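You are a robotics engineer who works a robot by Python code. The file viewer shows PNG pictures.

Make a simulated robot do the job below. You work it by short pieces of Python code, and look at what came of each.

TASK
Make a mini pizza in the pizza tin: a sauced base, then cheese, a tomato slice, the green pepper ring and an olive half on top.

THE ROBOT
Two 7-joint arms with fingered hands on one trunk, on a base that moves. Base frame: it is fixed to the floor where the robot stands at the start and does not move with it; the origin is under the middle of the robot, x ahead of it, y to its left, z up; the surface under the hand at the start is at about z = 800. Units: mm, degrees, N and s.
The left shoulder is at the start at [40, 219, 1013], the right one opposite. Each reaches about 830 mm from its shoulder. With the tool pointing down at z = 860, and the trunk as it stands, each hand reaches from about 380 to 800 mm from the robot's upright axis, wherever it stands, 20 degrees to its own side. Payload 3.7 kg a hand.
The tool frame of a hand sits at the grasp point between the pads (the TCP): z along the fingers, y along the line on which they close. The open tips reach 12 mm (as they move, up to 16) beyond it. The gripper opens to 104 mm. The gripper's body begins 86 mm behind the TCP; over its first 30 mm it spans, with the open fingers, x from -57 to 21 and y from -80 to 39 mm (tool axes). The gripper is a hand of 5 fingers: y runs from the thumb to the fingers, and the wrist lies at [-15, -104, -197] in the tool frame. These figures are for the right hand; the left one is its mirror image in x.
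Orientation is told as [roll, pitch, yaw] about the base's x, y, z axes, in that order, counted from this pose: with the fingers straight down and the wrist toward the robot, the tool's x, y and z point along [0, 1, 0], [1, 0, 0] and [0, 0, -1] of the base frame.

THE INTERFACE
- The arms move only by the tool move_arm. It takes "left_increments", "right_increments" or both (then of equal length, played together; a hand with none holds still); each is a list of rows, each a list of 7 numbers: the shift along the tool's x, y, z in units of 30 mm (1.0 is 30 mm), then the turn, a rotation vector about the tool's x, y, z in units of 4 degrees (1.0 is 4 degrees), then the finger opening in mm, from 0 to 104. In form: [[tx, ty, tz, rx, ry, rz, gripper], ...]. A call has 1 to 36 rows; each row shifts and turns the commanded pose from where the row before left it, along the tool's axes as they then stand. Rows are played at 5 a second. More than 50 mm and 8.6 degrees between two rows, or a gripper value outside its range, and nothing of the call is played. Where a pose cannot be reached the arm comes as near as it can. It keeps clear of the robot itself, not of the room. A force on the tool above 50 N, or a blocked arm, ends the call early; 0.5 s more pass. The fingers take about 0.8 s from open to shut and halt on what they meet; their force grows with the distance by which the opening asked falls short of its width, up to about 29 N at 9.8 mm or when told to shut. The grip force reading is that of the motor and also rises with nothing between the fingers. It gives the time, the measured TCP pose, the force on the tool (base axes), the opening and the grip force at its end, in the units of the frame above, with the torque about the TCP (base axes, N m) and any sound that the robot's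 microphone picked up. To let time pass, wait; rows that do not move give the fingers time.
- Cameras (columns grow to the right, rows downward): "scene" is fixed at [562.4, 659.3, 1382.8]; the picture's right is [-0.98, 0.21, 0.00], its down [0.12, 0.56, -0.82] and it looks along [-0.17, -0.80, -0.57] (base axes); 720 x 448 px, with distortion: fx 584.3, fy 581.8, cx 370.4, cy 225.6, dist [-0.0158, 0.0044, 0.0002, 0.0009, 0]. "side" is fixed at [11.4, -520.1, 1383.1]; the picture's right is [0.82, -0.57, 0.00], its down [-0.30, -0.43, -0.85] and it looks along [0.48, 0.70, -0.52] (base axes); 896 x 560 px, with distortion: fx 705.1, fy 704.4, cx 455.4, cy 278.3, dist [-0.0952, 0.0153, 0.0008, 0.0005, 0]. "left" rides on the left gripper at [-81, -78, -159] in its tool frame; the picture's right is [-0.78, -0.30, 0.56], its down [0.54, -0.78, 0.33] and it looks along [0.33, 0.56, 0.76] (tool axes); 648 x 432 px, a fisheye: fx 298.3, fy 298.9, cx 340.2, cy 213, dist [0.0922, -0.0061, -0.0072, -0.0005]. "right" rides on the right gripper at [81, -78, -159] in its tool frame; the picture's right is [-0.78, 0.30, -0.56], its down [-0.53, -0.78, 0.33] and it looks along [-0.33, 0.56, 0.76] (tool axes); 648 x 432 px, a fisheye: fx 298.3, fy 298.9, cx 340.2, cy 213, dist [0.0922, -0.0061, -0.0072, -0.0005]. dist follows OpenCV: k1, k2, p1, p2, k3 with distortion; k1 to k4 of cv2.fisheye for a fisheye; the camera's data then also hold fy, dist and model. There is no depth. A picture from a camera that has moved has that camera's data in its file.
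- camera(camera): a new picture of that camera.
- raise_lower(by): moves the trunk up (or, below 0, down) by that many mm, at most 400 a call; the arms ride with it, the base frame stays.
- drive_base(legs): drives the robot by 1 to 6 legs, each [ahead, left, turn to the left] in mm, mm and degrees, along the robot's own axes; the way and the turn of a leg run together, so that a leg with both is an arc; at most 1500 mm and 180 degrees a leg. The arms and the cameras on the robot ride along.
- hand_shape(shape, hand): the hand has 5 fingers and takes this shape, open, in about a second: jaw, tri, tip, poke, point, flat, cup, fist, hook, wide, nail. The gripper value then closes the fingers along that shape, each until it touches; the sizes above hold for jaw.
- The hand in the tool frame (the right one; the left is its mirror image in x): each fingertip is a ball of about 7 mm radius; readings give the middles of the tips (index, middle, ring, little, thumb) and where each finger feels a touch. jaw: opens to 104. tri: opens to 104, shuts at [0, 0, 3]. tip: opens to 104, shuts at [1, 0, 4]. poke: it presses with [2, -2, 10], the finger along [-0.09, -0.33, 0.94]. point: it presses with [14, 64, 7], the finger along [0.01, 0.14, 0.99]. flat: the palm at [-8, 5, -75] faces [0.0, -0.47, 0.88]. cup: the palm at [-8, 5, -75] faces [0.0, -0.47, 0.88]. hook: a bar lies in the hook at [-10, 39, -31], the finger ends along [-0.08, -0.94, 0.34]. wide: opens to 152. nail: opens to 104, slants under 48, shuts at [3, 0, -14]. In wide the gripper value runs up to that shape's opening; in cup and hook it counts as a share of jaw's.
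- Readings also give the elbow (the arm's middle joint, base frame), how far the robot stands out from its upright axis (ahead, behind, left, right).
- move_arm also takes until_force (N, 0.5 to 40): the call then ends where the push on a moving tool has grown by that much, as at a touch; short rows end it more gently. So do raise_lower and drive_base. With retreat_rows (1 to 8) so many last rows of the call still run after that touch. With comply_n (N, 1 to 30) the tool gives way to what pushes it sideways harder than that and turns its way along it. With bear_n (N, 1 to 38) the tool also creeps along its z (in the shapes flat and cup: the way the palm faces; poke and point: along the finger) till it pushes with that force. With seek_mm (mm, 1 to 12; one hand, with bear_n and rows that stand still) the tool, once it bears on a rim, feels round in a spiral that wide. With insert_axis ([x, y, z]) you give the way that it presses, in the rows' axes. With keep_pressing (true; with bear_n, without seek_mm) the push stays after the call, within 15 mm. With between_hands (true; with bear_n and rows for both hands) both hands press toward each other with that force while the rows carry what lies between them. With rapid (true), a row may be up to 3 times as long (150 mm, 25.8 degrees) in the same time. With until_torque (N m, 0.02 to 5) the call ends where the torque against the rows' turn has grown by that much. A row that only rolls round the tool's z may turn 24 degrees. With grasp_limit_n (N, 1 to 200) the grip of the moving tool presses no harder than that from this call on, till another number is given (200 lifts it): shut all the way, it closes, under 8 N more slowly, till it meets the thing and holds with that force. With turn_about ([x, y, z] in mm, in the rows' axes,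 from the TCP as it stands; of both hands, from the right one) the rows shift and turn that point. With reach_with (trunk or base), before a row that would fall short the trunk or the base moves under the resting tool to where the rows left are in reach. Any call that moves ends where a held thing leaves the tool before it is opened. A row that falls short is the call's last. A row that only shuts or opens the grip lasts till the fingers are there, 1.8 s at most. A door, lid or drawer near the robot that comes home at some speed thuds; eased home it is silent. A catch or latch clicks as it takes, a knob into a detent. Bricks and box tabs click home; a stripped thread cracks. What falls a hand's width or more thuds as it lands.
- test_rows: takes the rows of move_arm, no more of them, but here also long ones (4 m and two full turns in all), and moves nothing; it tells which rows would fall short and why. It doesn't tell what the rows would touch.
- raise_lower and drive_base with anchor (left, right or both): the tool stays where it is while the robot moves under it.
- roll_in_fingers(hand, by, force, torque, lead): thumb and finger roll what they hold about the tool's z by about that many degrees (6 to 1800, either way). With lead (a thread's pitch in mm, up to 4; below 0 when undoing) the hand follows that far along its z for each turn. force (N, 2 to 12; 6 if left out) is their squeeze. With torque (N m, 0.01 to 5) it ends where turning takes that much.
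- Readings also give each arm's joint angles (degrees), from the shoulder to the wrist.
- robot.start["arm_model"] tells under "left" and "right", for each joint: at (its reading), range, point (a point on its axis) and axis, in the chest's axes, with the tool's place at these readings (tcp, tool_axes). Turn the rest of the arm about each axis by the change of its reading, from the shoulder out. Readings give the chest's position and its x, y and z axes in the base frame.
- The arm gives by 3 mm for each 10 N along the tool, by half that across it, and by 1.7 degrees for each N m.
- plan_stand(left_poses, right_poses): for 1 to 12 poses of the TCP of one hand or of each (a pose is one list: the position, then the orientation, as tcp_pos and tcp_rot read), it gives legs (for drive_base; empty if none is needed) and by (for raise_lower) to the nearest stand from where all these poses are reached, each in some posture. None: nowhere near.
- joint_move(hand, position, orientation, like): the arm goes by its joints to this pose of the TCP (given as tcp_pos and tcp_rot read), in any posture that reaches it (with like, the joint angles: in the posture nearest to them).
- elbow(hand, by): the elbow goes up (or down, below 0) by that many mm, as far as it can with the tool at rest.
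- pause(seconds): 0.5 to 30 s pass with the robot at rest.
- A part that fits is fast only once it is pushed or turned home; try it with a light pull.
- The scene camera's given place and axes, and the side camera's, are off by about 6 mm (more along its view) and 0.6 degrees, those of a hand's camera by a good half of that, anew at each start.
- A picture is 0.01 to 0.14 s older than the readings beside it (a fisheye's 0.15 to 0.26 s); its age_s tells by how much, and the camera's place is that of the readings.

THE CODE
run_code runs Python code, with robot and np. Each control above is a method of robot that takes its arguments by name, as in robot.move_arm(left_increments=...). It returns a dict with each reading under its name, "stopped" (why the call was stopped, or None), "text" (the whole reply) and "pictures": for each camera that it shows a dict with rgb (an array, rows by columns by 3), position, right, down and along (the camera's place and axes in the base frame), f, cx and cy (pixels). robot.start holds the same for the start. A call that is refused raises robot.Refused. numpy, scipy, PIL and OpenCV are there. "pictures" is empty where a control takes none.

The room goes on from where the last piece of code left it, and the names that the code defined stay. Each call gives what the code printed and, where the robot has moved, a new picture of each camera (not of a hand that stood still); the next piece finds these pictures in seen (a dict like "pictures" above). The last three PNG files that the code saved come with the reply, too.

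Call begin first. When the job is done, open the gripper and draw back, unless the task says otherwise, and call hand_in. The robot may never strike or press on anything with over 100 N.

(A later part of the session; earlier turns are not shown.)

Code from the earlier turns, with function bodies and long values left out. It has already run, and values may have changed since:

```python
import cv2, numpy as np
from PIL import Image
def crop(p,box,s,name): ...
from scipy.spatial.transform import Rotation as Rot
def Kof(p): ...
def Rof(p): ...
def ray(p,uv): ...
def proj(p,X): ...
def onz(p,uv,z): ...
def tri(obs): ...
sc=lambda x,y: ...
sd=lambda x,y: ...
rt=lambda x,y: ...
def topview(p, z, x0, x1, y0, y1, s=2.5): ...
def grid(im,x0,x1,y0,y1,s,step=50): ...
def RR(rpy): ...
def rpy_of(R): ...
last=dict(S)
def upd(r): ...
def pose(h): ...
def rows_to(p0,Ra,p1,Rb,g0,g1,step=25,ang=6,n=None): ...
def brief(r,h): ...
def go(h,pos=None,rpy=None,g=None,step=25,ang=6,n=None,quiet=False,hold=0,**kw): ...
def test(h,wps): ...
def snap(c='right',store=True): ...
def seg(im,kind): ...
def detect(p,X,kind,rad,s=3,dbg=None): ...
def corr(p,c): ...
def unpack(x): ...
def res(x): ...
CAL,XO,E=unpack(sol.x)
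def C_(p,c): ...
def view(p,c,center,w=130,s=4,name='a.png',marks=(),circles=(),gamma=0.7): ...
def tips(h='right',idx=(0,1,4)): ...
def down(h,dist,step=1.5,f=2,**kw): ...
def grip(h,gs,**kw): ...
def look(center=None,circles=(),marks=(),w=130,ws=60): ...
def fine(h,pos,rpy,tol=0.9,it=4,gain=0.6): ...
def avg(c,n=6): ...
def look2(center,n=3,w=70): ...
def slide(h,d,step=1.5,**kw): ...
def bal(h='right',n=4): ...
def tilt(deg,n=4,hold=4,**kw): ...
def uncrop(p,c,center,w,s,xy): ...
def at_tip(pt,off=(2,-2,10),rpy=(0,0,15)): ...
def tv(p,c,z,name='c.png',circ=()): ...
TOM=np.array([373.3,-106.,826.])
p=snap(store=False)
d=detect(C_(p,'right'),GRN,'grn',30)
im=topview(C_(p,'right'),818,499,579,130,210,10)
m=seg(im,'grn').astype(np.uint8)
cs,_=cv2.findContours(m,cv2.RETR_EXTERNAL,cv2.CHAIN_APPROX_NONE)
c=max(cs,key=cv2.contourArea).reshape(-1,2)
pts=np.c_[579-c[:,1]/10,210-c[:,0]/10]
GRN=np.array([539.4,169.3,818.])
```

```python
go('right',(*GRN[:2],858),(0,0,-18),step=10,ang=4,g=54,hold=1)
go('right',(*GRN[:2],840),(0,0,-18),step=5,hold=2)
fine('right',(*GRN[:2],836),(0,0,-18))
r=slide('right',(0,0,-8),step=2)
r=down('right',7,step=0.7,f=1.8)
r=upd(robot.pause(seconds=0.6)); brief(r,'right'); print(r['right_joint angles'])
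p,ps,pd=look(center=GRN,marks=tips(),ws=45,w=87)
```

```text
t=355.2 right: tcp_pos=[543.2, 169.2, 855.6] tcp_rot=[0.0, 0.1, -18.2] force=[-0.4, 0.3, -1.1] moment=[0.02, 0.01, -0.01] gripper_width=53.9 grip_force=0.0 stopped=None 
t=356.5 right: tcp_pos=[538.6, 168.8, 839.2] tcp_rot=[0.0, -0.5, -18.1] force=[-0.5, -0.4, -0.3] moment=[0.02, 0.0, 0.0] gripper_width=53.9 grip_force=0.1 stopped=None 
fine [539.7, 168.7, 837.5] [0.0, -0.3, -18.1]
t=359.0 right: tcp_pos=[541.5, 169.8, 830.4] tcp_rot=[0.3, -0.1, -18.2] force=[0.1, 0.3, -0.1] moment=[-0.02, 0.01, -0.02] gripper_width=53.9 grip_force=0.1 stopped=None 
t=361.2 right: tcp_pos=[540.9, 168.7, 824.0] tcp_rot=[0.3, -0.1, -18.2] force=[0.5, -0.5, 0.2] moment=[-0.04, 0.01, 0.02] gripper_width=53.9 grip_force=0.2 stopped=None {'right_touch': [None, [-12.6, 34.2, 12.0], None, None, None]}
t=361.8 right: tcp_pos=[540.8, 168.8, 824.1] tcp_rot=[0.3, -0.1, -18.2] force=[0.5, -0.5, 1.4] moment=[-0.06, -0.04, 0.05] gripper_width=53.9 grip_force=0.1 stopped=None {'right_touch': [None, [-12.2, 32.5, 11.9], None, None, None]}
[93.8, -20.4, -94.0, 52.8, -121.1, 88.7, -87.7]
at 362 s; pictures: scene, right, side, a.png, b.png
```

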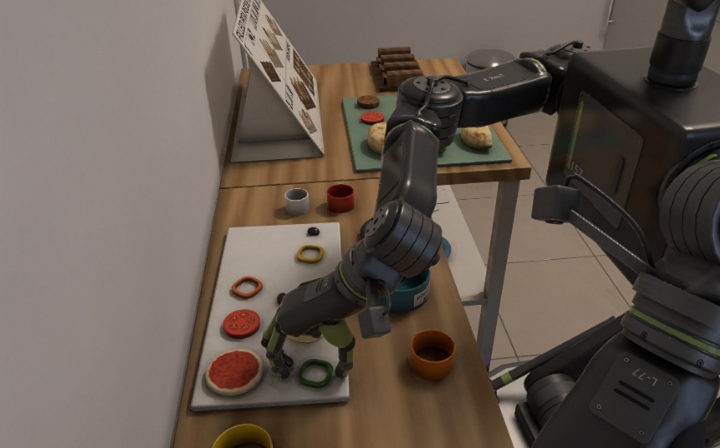

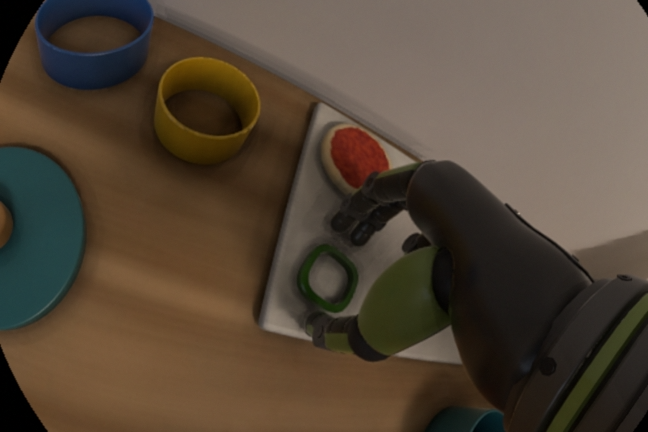

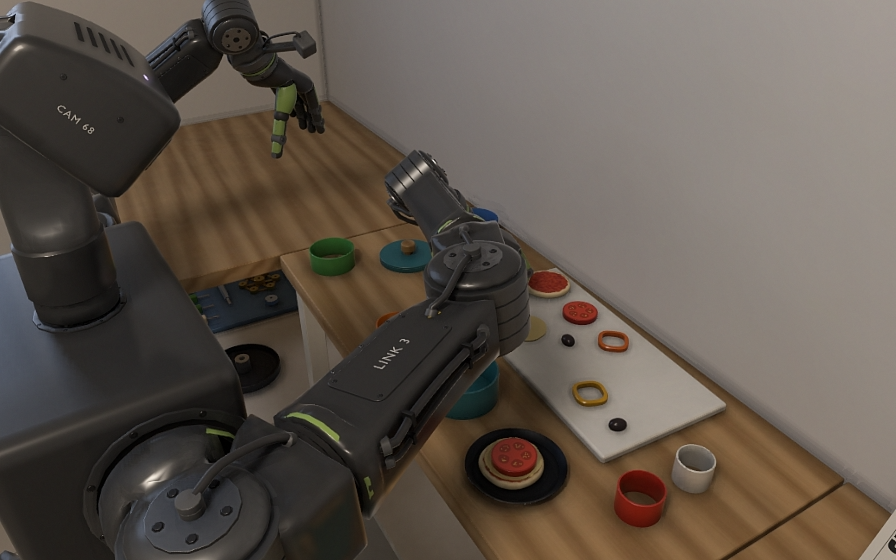

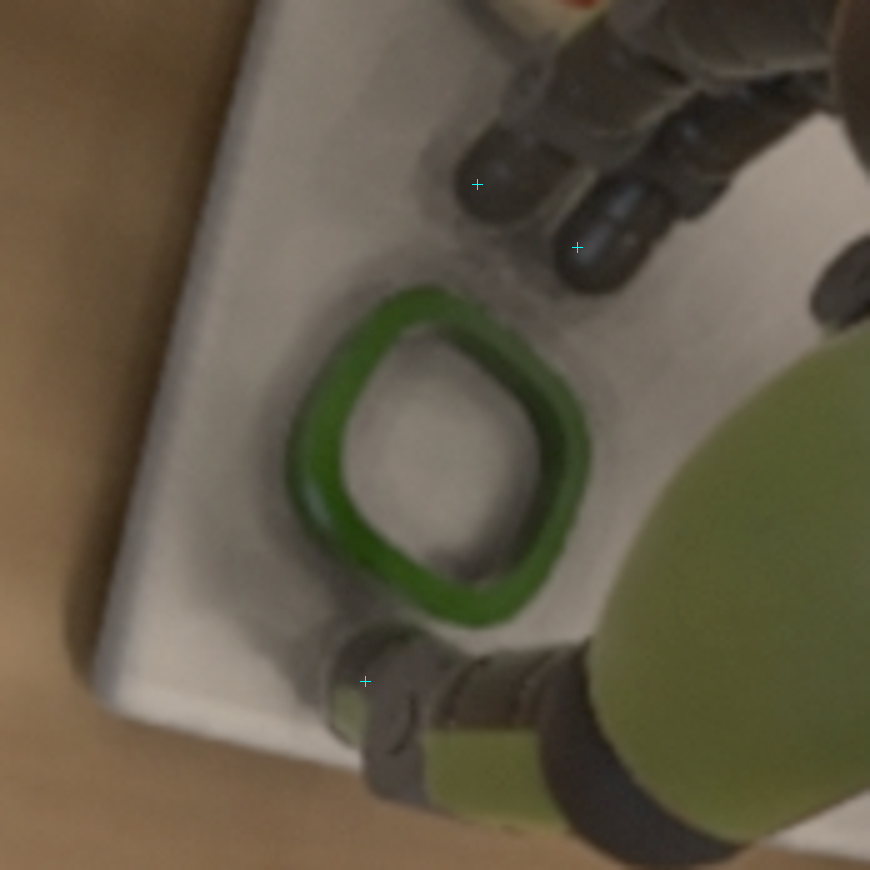

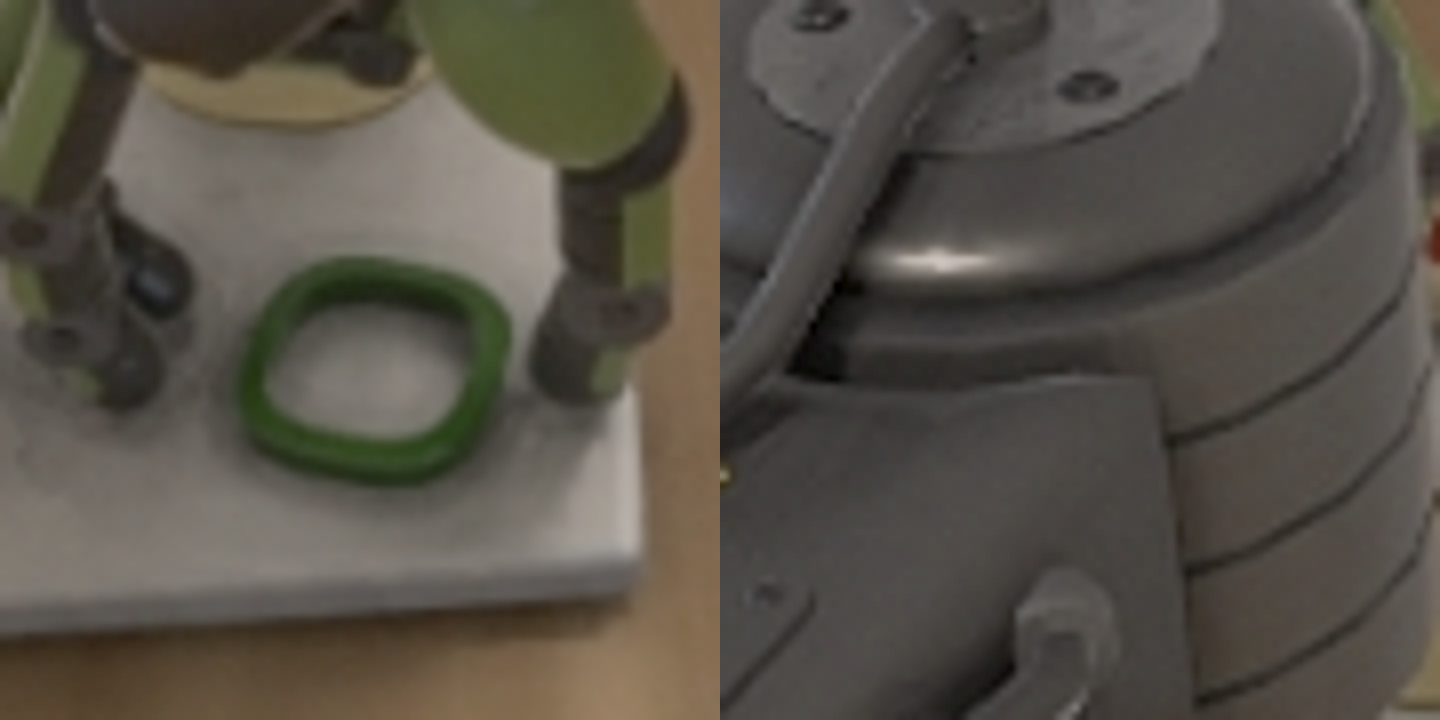

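```python
r=grip('right',[54,54,54],bear_n=2)
r=grip('right',[50,46,42,38,34,31,31,31],grasp_limit_n=4)
r=down('right',-12,step=2,f=0); print(r['right_fingertips'])
pp=pose('right')[0]
p,ps,pd=look(center=pp,ws=45,w=87)
```

```text
t=363.1 right: tcp_pos=[540.5, 169.9, 824.1] tcp_rot=[0.3, -0.2, -18.0] force=[-0.5, 0.7, 1.1] moment=[-0.03, -0.05, -0.03] gripper_width=53.7 grip_force=0.1 stopped=None {'right_touch': [None, [-12.2, 33.2, 11.5], None, None, None]}
[[9.0, 33.9, 3.8], [-9.2, 33.1, 3.8], [-25.7, -7.2, -56.3], [-36.3, -8.8, -61.9], [0.1, -35.0, 2.6]]
t=365.1 right: tcp_pos=[540.5, 169.7, 824.0] tcp_rot=[0.2, -0.1, -18.0] force=[-0.6, 0.0, 0.3] moment=[-0.01, -0.01, -0.02] gripper_width=38.0 grip_force=4.2 stopped=None {'right_touch': [[7.5, 20.5, 5.1], [-8.5, 22.7, 6.3], None, None, [-0.1, -19.0, 4.4]]}
[[8.6, 26.6, 3.3], [-8.5, 26.4, 4.6], [-25.2, -4.8, -62.5], [-35.9, -6.8, -68.3], [0.5, -25.1, 2.2]]
t=366.8 right: tcp_pos=[539.2, 168.8, 835.5] tcp_rot=[0.2, -0.1, -18.0] force=[-0.3, 0.6, 0.4] moment=[0.01, -0.02, 0.05] gripper_width=35.9 grip_force=4.5 stopped=None {'right_touch': [[6.6, 20.7, 5.6], [-7.0, 21.3, 5.6], None, None, [-1.1, -19.4, 6.3]]}
[[10.0, 25.6, 3.6], [-8.5, 26.4, 4.6], [-25.2, -4.8, -62.5], [-35.9, -6.8, -68.3], [-1.0, -24.4, 2.8]]
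at 367 s; pictures: scene, right, side, a.png, b.png
```

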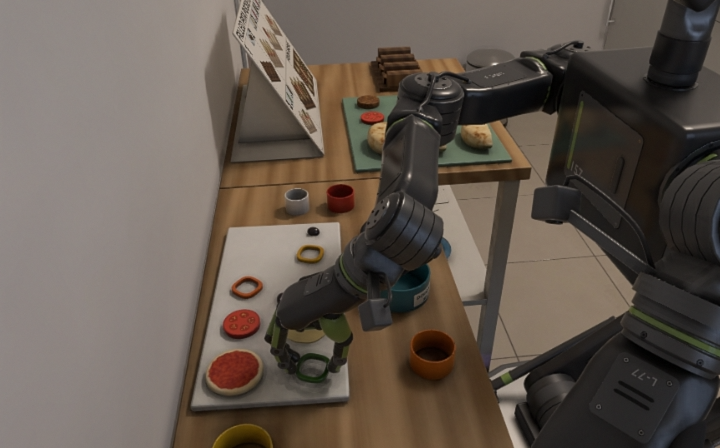

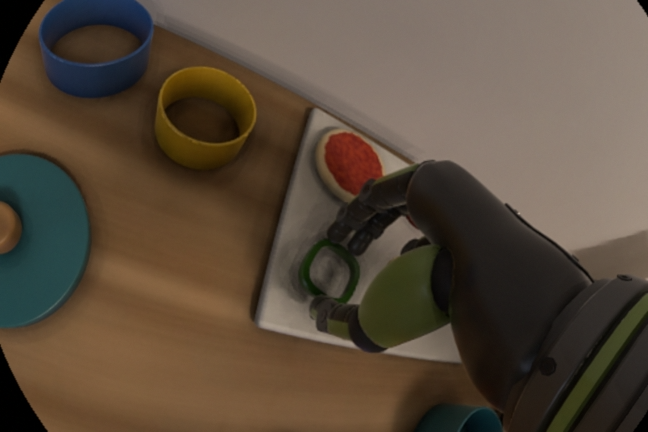

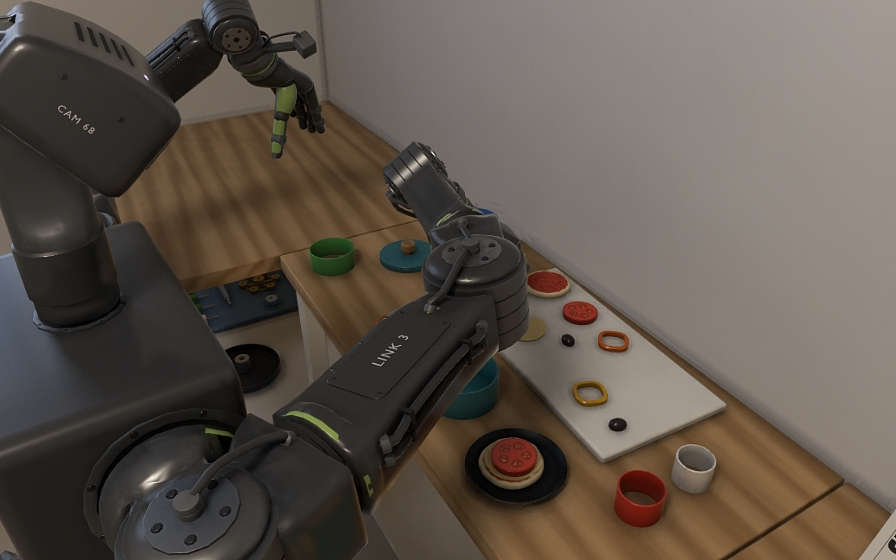

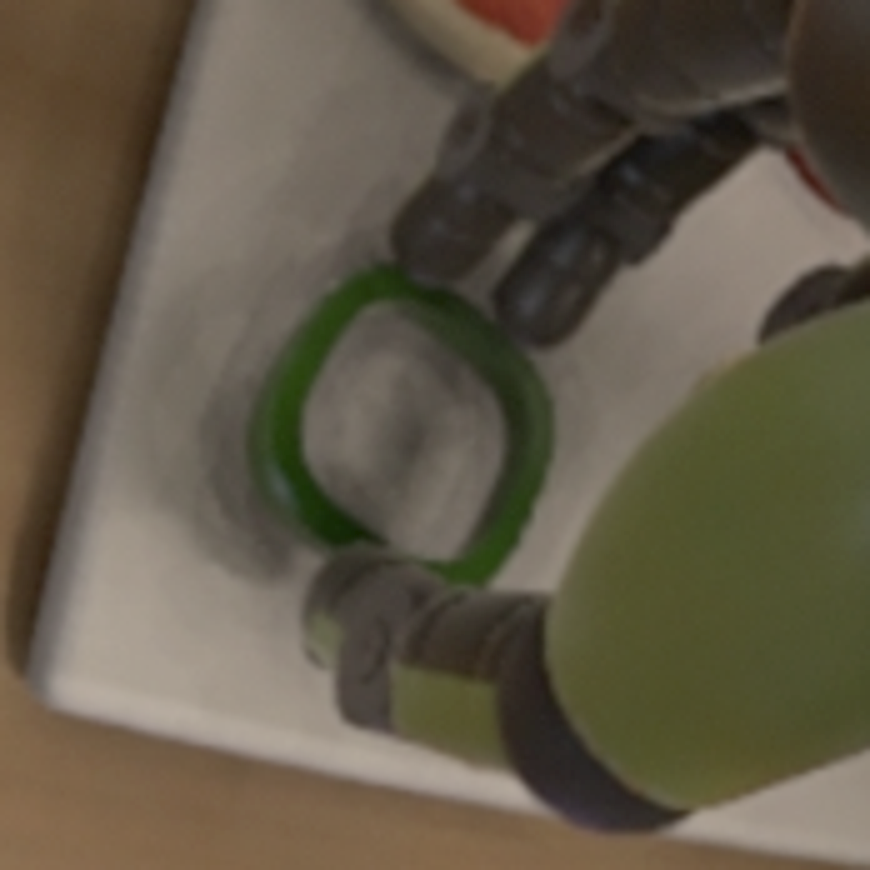

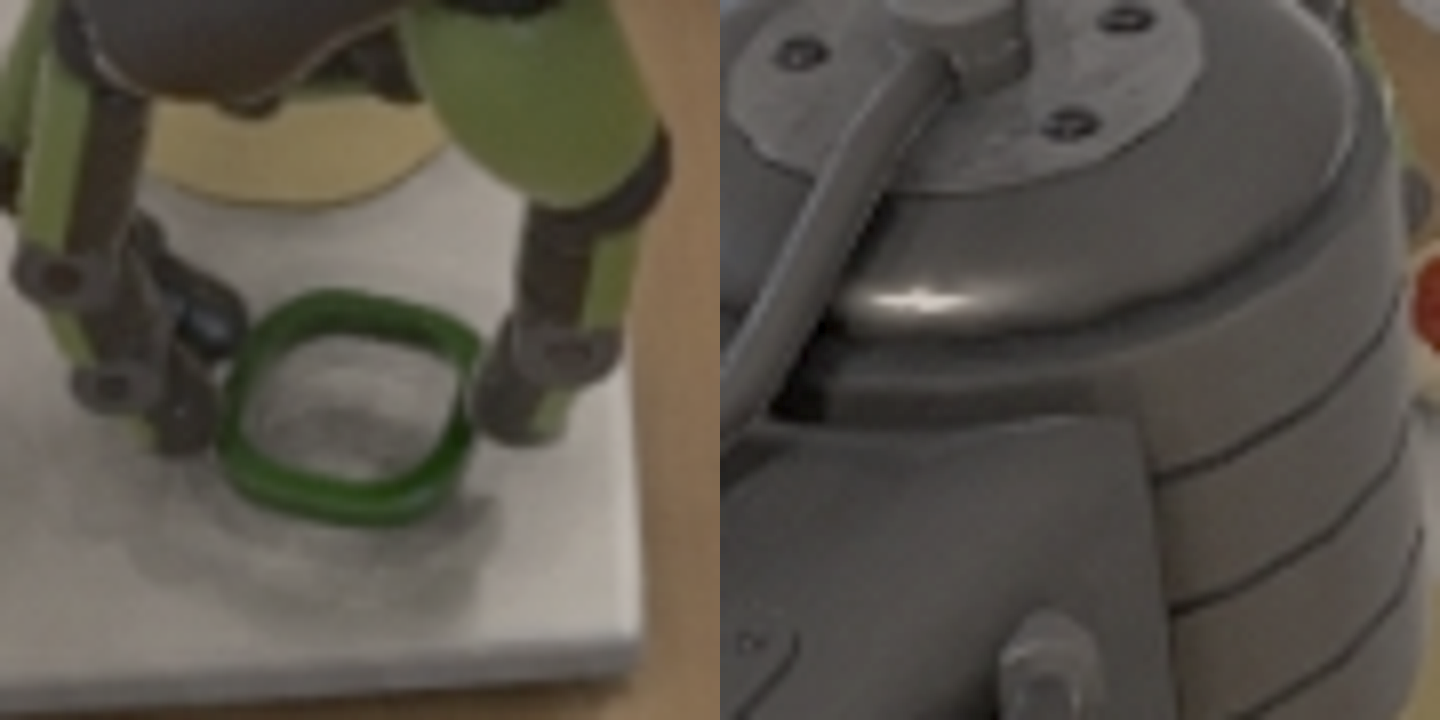

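```python
go('right',(535,150,850),(0,0,-12),step=6)
go('right',(505,-40,852),(0,0,5),step=14)
go('right',(470,-85,860),(0,0,8),step=12)
tgt=TOM[:2]-1.0*np.array([np.cos(np.radians(8)),np.sin(np.radians(8))])
go('right',(*tgt,860),(0,0,8),step=12)
go('right',(*tgt,846),(0,0,8),step=4,hold=1)
fine('right',(*tgt,844),(0,0,8))
pp=pose('right')[0]
p,ps,pd=look(circles=[(pp-[0,0,7],21),(TOM,25)],ws=45,w=87)
print(detect(C_(p,'right'),pp-[0,0,7],'grn',30))
```

```text
t=368.6 right: tcp_pos=[534.3, 150.2, 849.6] tcp_rot=[-0.1, -0.1, -12.1] force=[0.4, 0.1, -0.5] moment=[0.01, -0.01, -0.02] gripper_width=34.8 grip_force=4.2 stopped=None {'right_touch': [[6.8, 20.9, 4.8], [-7.8, 20.1, 6.1], None, None, [-0.8, -20.2, 6.2]]}
t=371.9 right: tcp_pos=[506.0, -39.7, 853.2] tcp_rot=[-0.1, 0.1, 5.3] force=[0.7, 0.4, -0.1] moment=[-0.02, 0.01, 0.0] gripper_width=34.7 grip_force=4.3 stopped=None {'right_touch': [[8.1, 21.3, 5.7], [-7.6, 20.1, 6.2], None, None, [-0.7, -19.9, 6.3]]}
t=373.4 right: tcp_pos=[471.0, -82.1, 859.8] tcp_rot=[0.2, 0.0, 7.8] force=[0.1, 0.2, 0.1] moment=[-0.01, -0.01, -0.02] gripper_width=34.9 grip_force=4.1 stopped=None {'right_touch': [[6.7, 19.8, 5.2], [-7.3, 20.1, 6.5], None, None, [-1.0, -19.1, 5.8]]}
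t=374.6 right: tcp_pos=[446.9, -93.6, 858.9] tcp_rot=[0.1, 0.1, 7.8] force=[0.4, -0.6, 0.1] moment=[0.0, -0.02, -0.03] gripper_width=31.1 grip_force=0.0 stopped=stopped in row 4 (right hand): the held thing left the tool; the commanded pose is now the measured one 
t=379.7 right: tcp_pos=[371.2, -106.0, 844.9] tcp_rot=[0.1, 0.0, 7.8] force=[0.3, -0.2, -0.2] moment=[-0.02, -0.01, -0.01] gripper_width=31.0 grip_force=0.0 stopped=None 
fine [373.0, -105.7, 844.3] [-0.1, 0.3, 7.8]
None
at 382 s; pictures: scene, right, side, a.png, b.png
```

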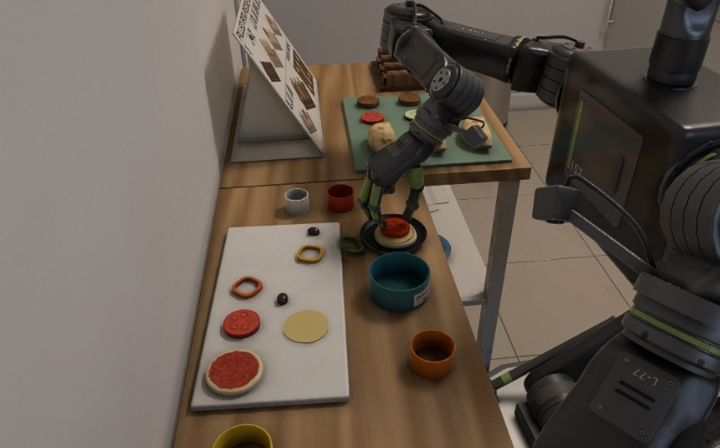

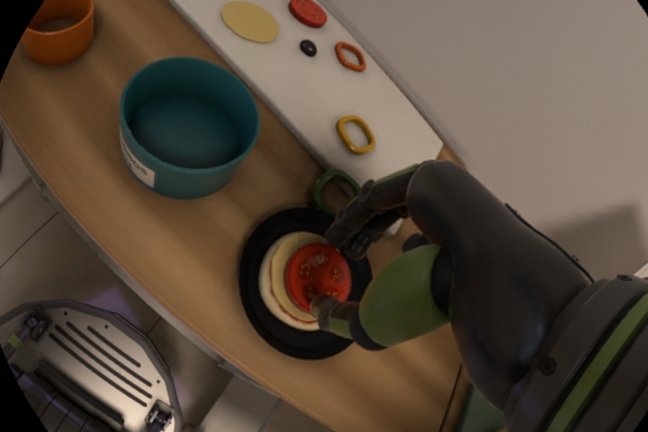

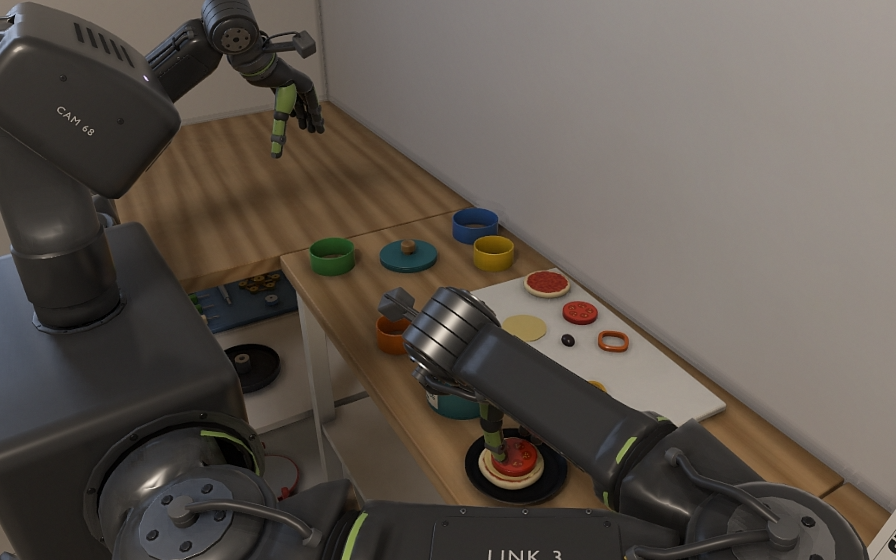

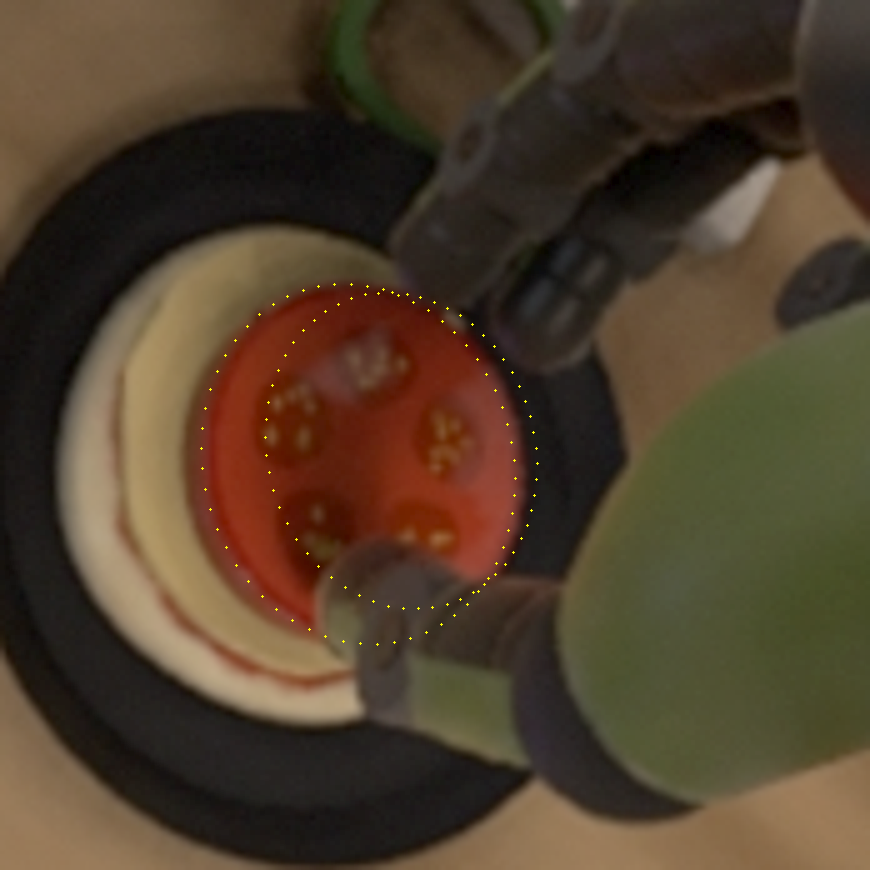

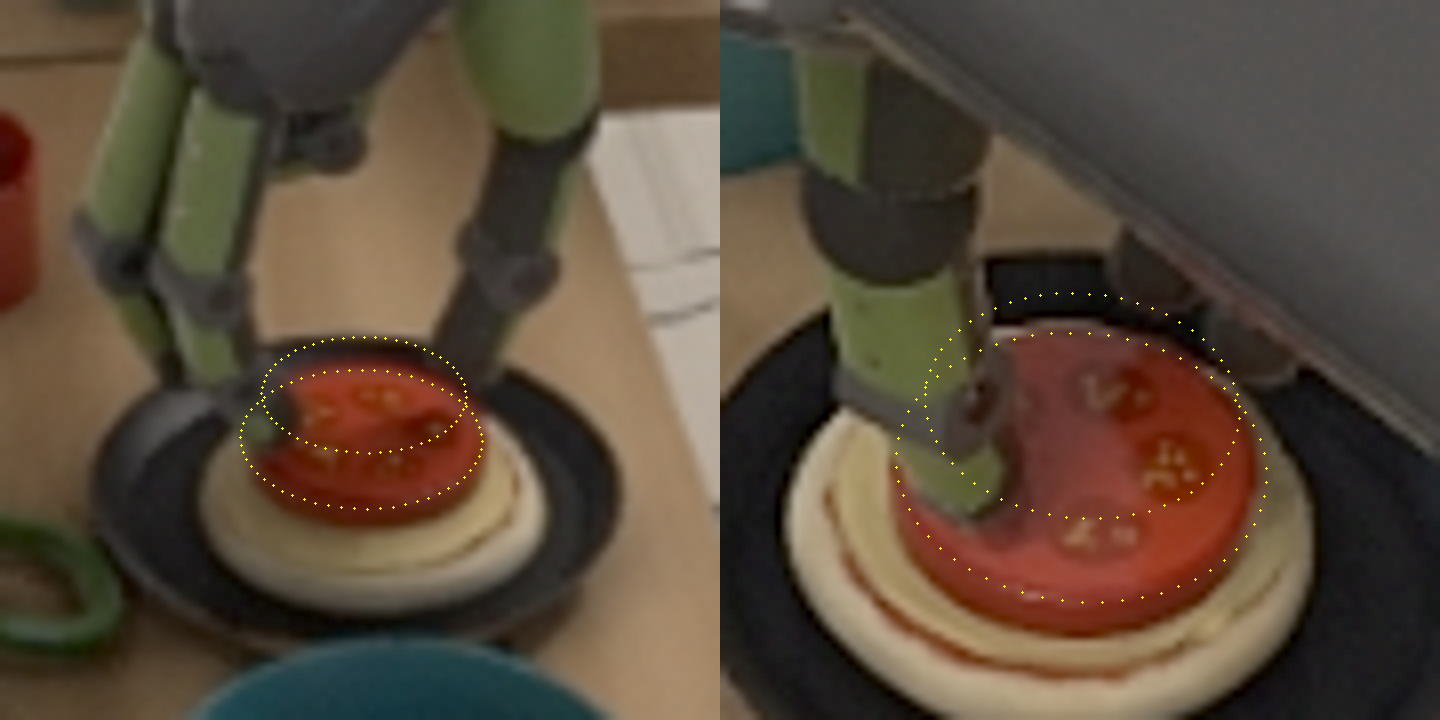

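```python
r=down('right',-25,step=5,f=0)
go('right',(480,-130,880),(0,0,0),step=12,hold=2)
RG=np.array([445,-85,808.])
p,ps,pd=look2(RG,w=70)
def tv2(p,c,z,cx,cy,w=50,s=9,name='c.png',gamma=0.7):
    im=topview(C_(p,c),z,cx-w,cx+w,cy-w,cy+w,s); im=(255*(im/255.)**gamma).astype(np.uint8)
    Image.fromarray(grid(im,cx-w,cx+w,cy-w,cy+w,s,step=10)).save(name)
tv2(p,'right',809,445,-85); print(p['position'])
```

```text
t=383.5 right: tcp_pos=[372.3, -104.3, 870.7] tcp_rot=[-0.2, 0.2, 7.8] force=[0.2, -0.1, -0.8] moment=[-0.01, 0.0, -0.01] gripper_width=31.0 grip_force=0.0 stopped=None 
t=386.0 right: tcp_pos=[481.1, -131.8, 878.0] tcp_rot=[-0.1, -0.3, 0.1] force=[0.0, -0.8, 0.7] moment=[0.0, -0.01, 0.05] gripper_width=31.0 grip_force=0.0 stopped=None 
[ 402.1  -51.3 1035.8]
at 387 s; pictures: scene, right, side, a.png, b.png, c.png
```

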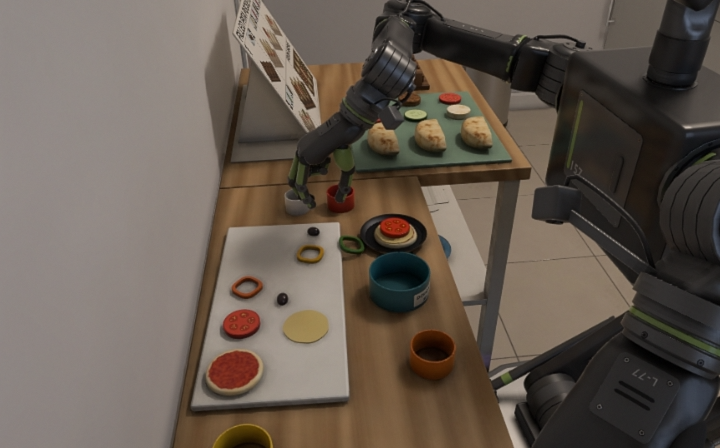

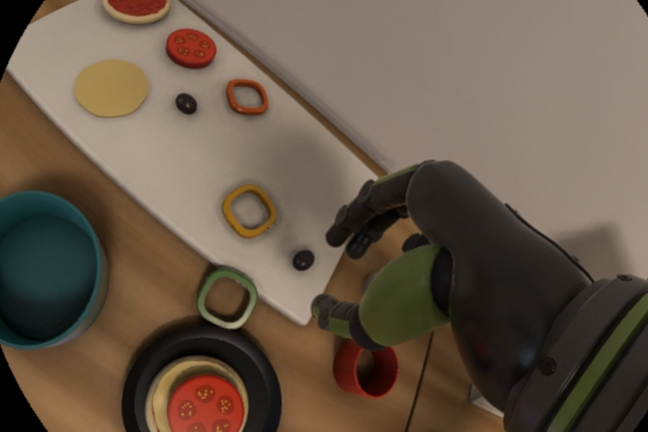

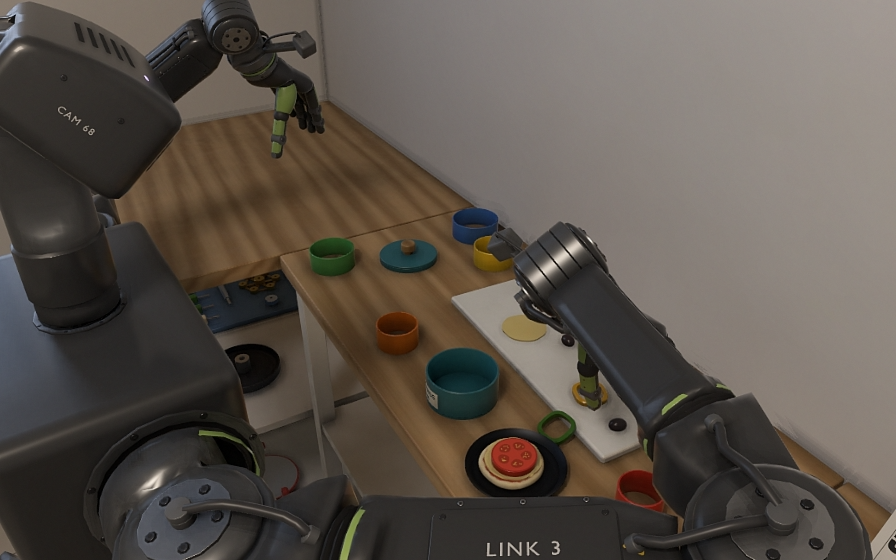

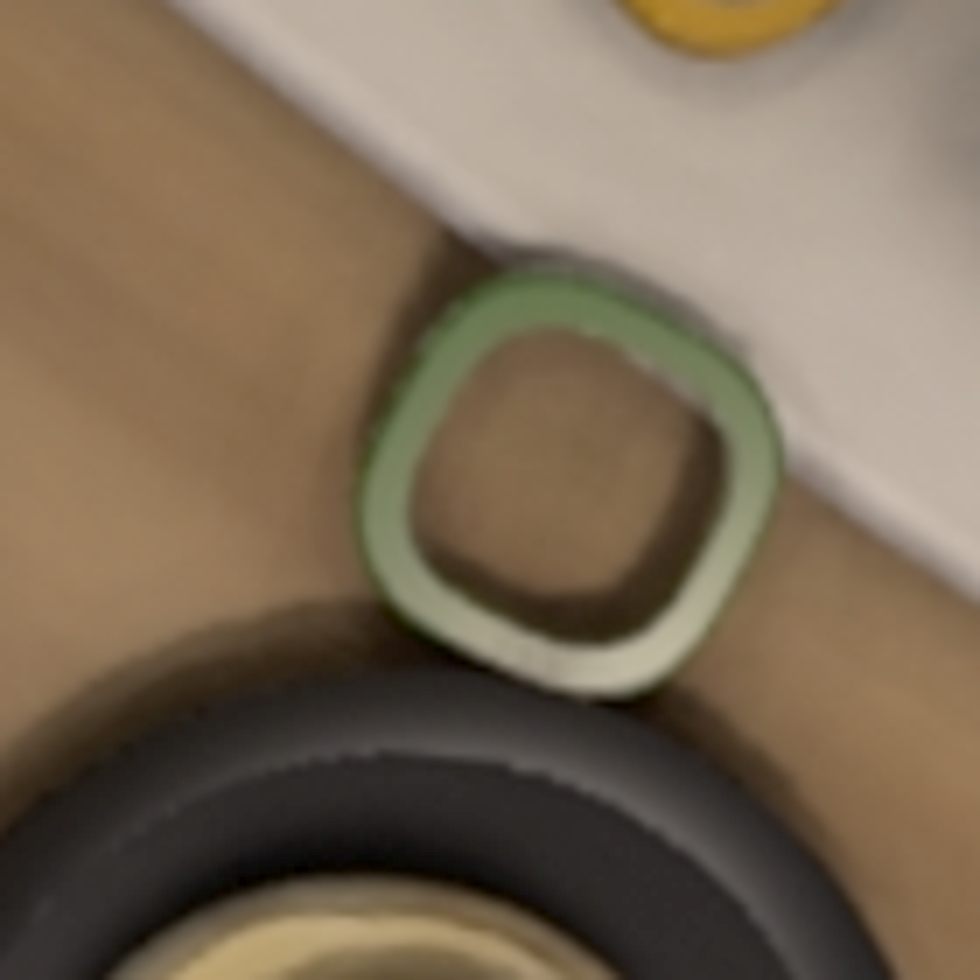

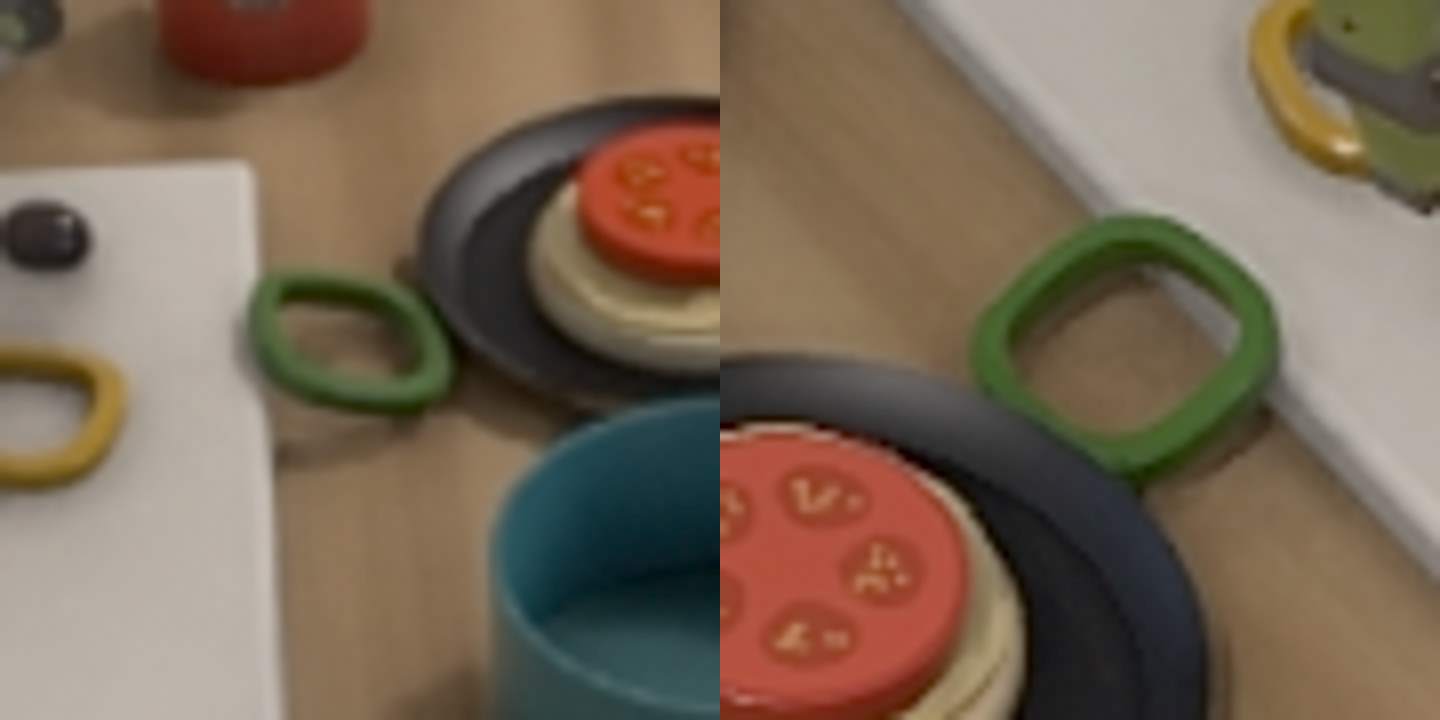

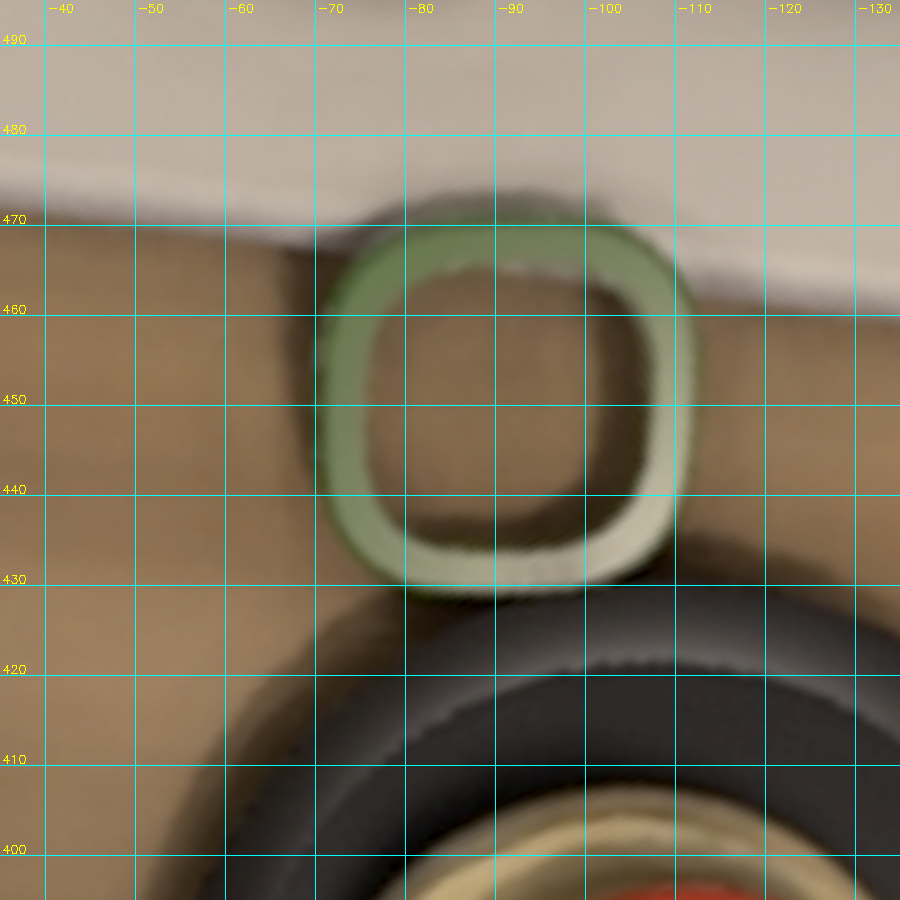

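```python
def ringpts(x,n=72,rad=18.3,dz=0):
    a=np.linspace(0,2*np.pi,n,endpoint=False); e=3.3
    r_=rad/(np.abs(np.cos(a))**e+np.abs(np.sin(a))**e)**(1/e)
    L=np.c_[r_*np.cos(a),r_*np.sin(a),np.full(n,dz)]
    return x[:3]+L@Rot.from_euler('xyz',x[3:6],degrees=True).as_matrix().T
from scipy.ndimage import gaussian_filter,map_coordinates
from scipy.optimize import minimize
def gmap(p):
    f=p['rgb'].astype(float); return gaussian_filter(np.clip((f[...,1]-f[...,0])/(f[...,1]+f[...,0]+1)+0.12,0,0.2),0.8)
Q=[(C_(p,'right'),gmap(p)),(C_(ps,'scene'),gmap(ps)),(C_(pd,'side'),gmap(pd))]
def cost(x):
    X=ringpts(x); return -sum(map_coordinates(g,proj(q,X)[:,::-1].T,order=1).mean() for q,g in Q)
s_=minimize(cost,np.array([449,-90.5,811,0,-19,-2.]),method='Powell'); print(s_.x.round(1),s_.fun); RP=s_.x
X=ringpts(RP)
Image.fromarray(np.hstack([view(q,c,RP[:3],w=30,s=10,name=None,marks=X[::3]) for q,c in((ps,'scene'),(pd,'side'))])).save('a.png')
for y in (-90,-75,65,75,88):
    print(y); test('right',[((449,-90,880),(0,0,y/2)),((449,-90,860),(0,0,y)),((449,-90,815),(0,0,y))])
print('left'); test('left',[((450,200,950),(0,0,-30)),((449,-90,900),(0,0,-90)),((449,-90,815),(0,0,-90)),((373,-106,840),(0,0,-90))])
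```

```text
[ 4.488e+02 -8.980e+01  8.135e+02 -3.000e-01 -1.630e+01  1.500e+00] -0.5352003858737993
-90
every row is in reach
right fingertips at the last pose, as now bent (base frame): [[456.0, -111.0, 812.0], [439.0, -111.0, 812.0], [423.0, -82.0, 871.0], [411.0, -81.0, 878.0], [448.0, -65.0, 813.0]]
-75
every row is in reach
right fingertips at the last pose, as now bent (base frame): [[461.0, -108.0, 812.0], [445.0, -113.0, 812.0], [422.0, -88.0, 871.0], [410.0, -91.0, 878.0], [442.0, -66.0, 813.0]]
65
right hand would fall short: row 6, 7, 8, 9 (row 6: joint 7 at its end (1 is at the shoulder); short by 4.0 mm and 7.0 degrees; another posture of the arm reaches the last pose; with reach_with the robot looks for a place from which the rows are in reach)
right fingertips at the last pose, as now bent (base frame): [[450.0, -64.0, 812.0], [465.0, -71.0, 812.0], [467.0, -105.0, 871.0], [478.0, -111.0, 878.0], [438.0, -109.0, 813.0]]
75
right hand would fall short: row 5, 6, 7, 8, 9 (row 5: joint 7 at its end (1 is at the shoulder); short by 2.0 mm and 4.0 degrees; another posture of the arm reaches the last pose; with reach_with the robot looks for a place from which the rows are in reach)
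right fingertips at the last pose, as now bent (base frame): [[446.0, -64.0, 812.0], [462.0, -68.0, 812.0], [470.0, -102.0, 871.0], [481.0, -106.0, 878.0], [442.0, -110.0, 813.0]]
88
right hand would fall short: row 5, 6, 7, 8, 9 (row 5: joint 7 at its end (1 is at the shoulder); short by 7.0 mm and 14.0 degrees; another posture of the arm reaches the last pose; with reach_with the robot looks for a place from which the rows are in reach)
right fingertips at the last pose, as now bent (base frame): [[440.0, -65.0, 812.0], [457.0, -65.0, 812.0], [472.0, -96.0, 871.0], [484.0, -98.0, 878.0], [447.0, -111.0, 813.0]]
left
every row is in reach
left fingertips at the last pose, as now bent (base frame): [[368.0, -164.0, 836.0], [385.0, -165.0, 835.0], [402.0, -166.0, 839.0], [417.0, -163.0, 858.0], [374.0, -47.0, 837.0]]
at 387 s; pictures: scene, side, a.png
```

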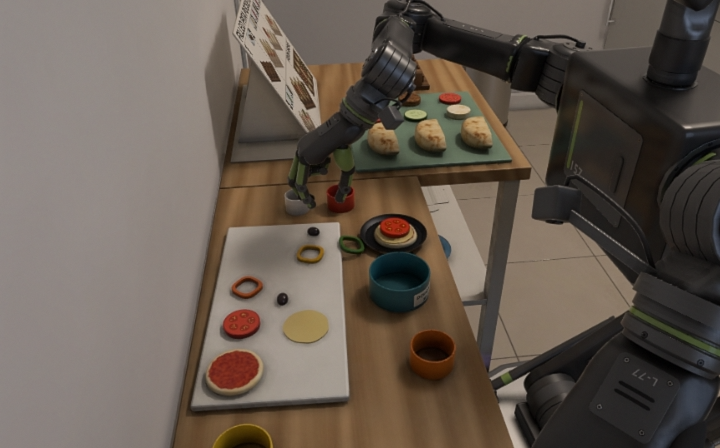

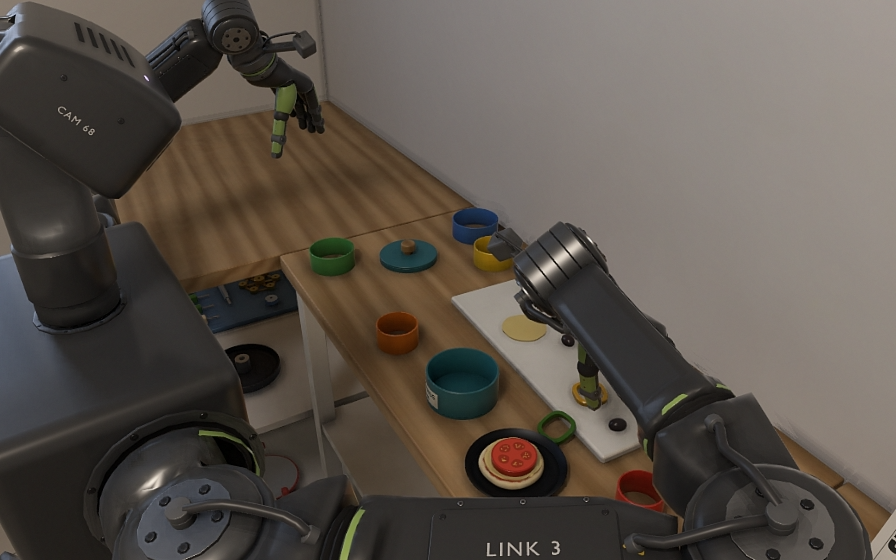

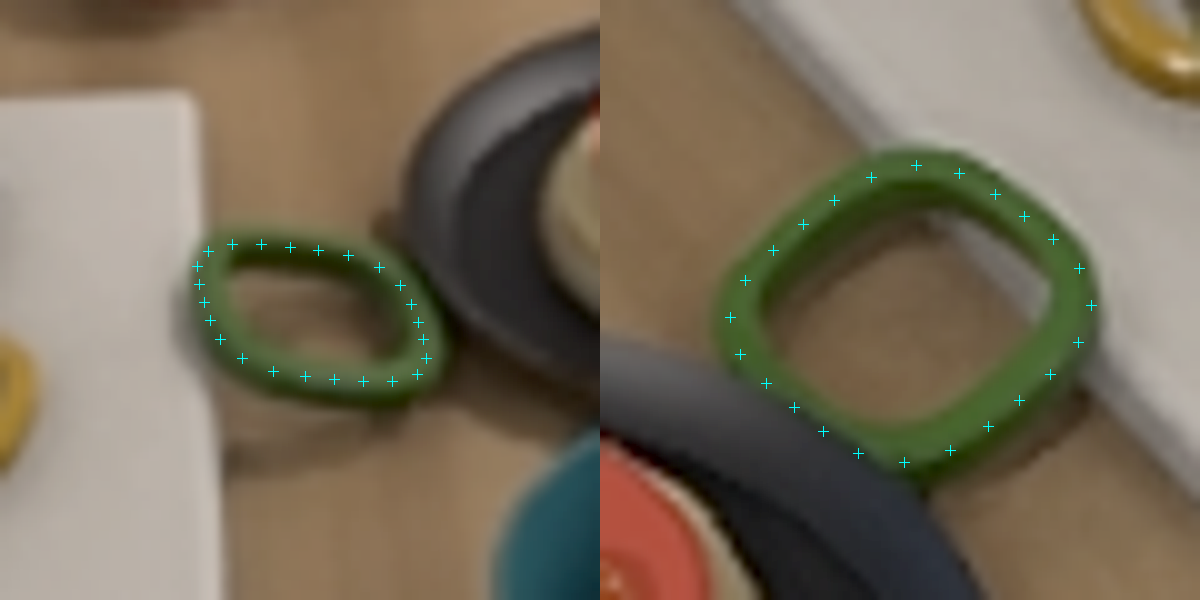

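```python
def go_ok(*a,**k):
    r=go(*a,**k)
    if r['stopped']: raise RuntimeError('stopped: '+r['stopped'])
    return r
go_ok('right',(460,-100,900),(0,0,-20),step=10)
r=upd(robot.hand_shape(shape='tip',hand='right')); r=grip('right',[70,53,53,53])
RG=np.array([448.8,-89.9,811.5])
go_ok('right',(*RG[:2],880),(0,0,-55),step=10,ang=5)
print(last['right_joint angles'],last['right_elbow'])
go_ok('right',(*RG[:2],860),(0,0,-88.5),step=10,ang=5,hold=2)
print(last['right_joint angles'],last['right_elbow'])
test('right',[((*RG[:2],815),(0,0,-88.5)),((*RG[:2],850),(0,0,-88.5)),((*TOM[:2],850),(0,0,-88.5)),((*TOM[:2],832),(0,0,-88.5))])
p,ps,pd=look(center=RG,marks=list(ringpts(RP)[::4]),ws=60,w=104)
```

```text
t=388.0 right: tcp_pos=[459.7, -98.5, 901.8] tcp_rot=[0.3, 0.1, -19.8] force=[-0.1, -0.5, 0.3] moment=[0.02, 0.03, -0.02] gripper_width=31.0 grip_force=0.1 stopped=None 
t=391.9 right: tcp_pos=[459.4, -98.1, 901.8] tcp_rot=[0.3, 0.1, -19.8] force=[-0.8, -0.4, 0.3] moment=[0.0, -0.03, -0.01] gripper_width=52.8 grip_force=0.0 stopped=None 
[[0.5, 32.8, 3.8], [-8.4, -4.5, -47.1], [-25.4, -6.4, -54.6], [-36.6, -8.1, -60.8], [-1.2, -33.3, 3.0]]
t=394.0 right: tcp_pos=[449.1, -91.0, 878.4] tcp_rot=[0.1, 0.0, -55.4] force=[0.4, -1.1, 0.3] moment=[-0.06, 0.03, -0.04] gripper_width=52.9 grip_force=0.1 stopped=None 
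[119.5, 16.1, -111.0, 106.4, -90.0, 99.4, -41.7] [313.1, -290.8, 1160.1]
t=395.8 right: tcp_pos=[447.2, -88.9, 860.4] tcp_rot=[0.0, -0.2, -88.3] force=[-0.3, -0.3, -0.8] moment=[-0.01, 0.04, 0.02] gripper_width=52.9 grip_force=0.0 stopped=None 
[117.4, 7.9, -116.3, 91.4, -73.8, 104.8, -19.2] [327.2, -246.4, 1149.7]
every row is in reach
right fingertips at the last pose, as now bent (base frame): [[375.0, -139.0, 829.0], [365.0, -103.0, 880.0], [349.0, -100.0, 888.0], [337.0, -99.0, 894.0], [373.0, -72.0, 830.0]]
at 396 s; pictures: scene, right, side, a.png, b.png
```

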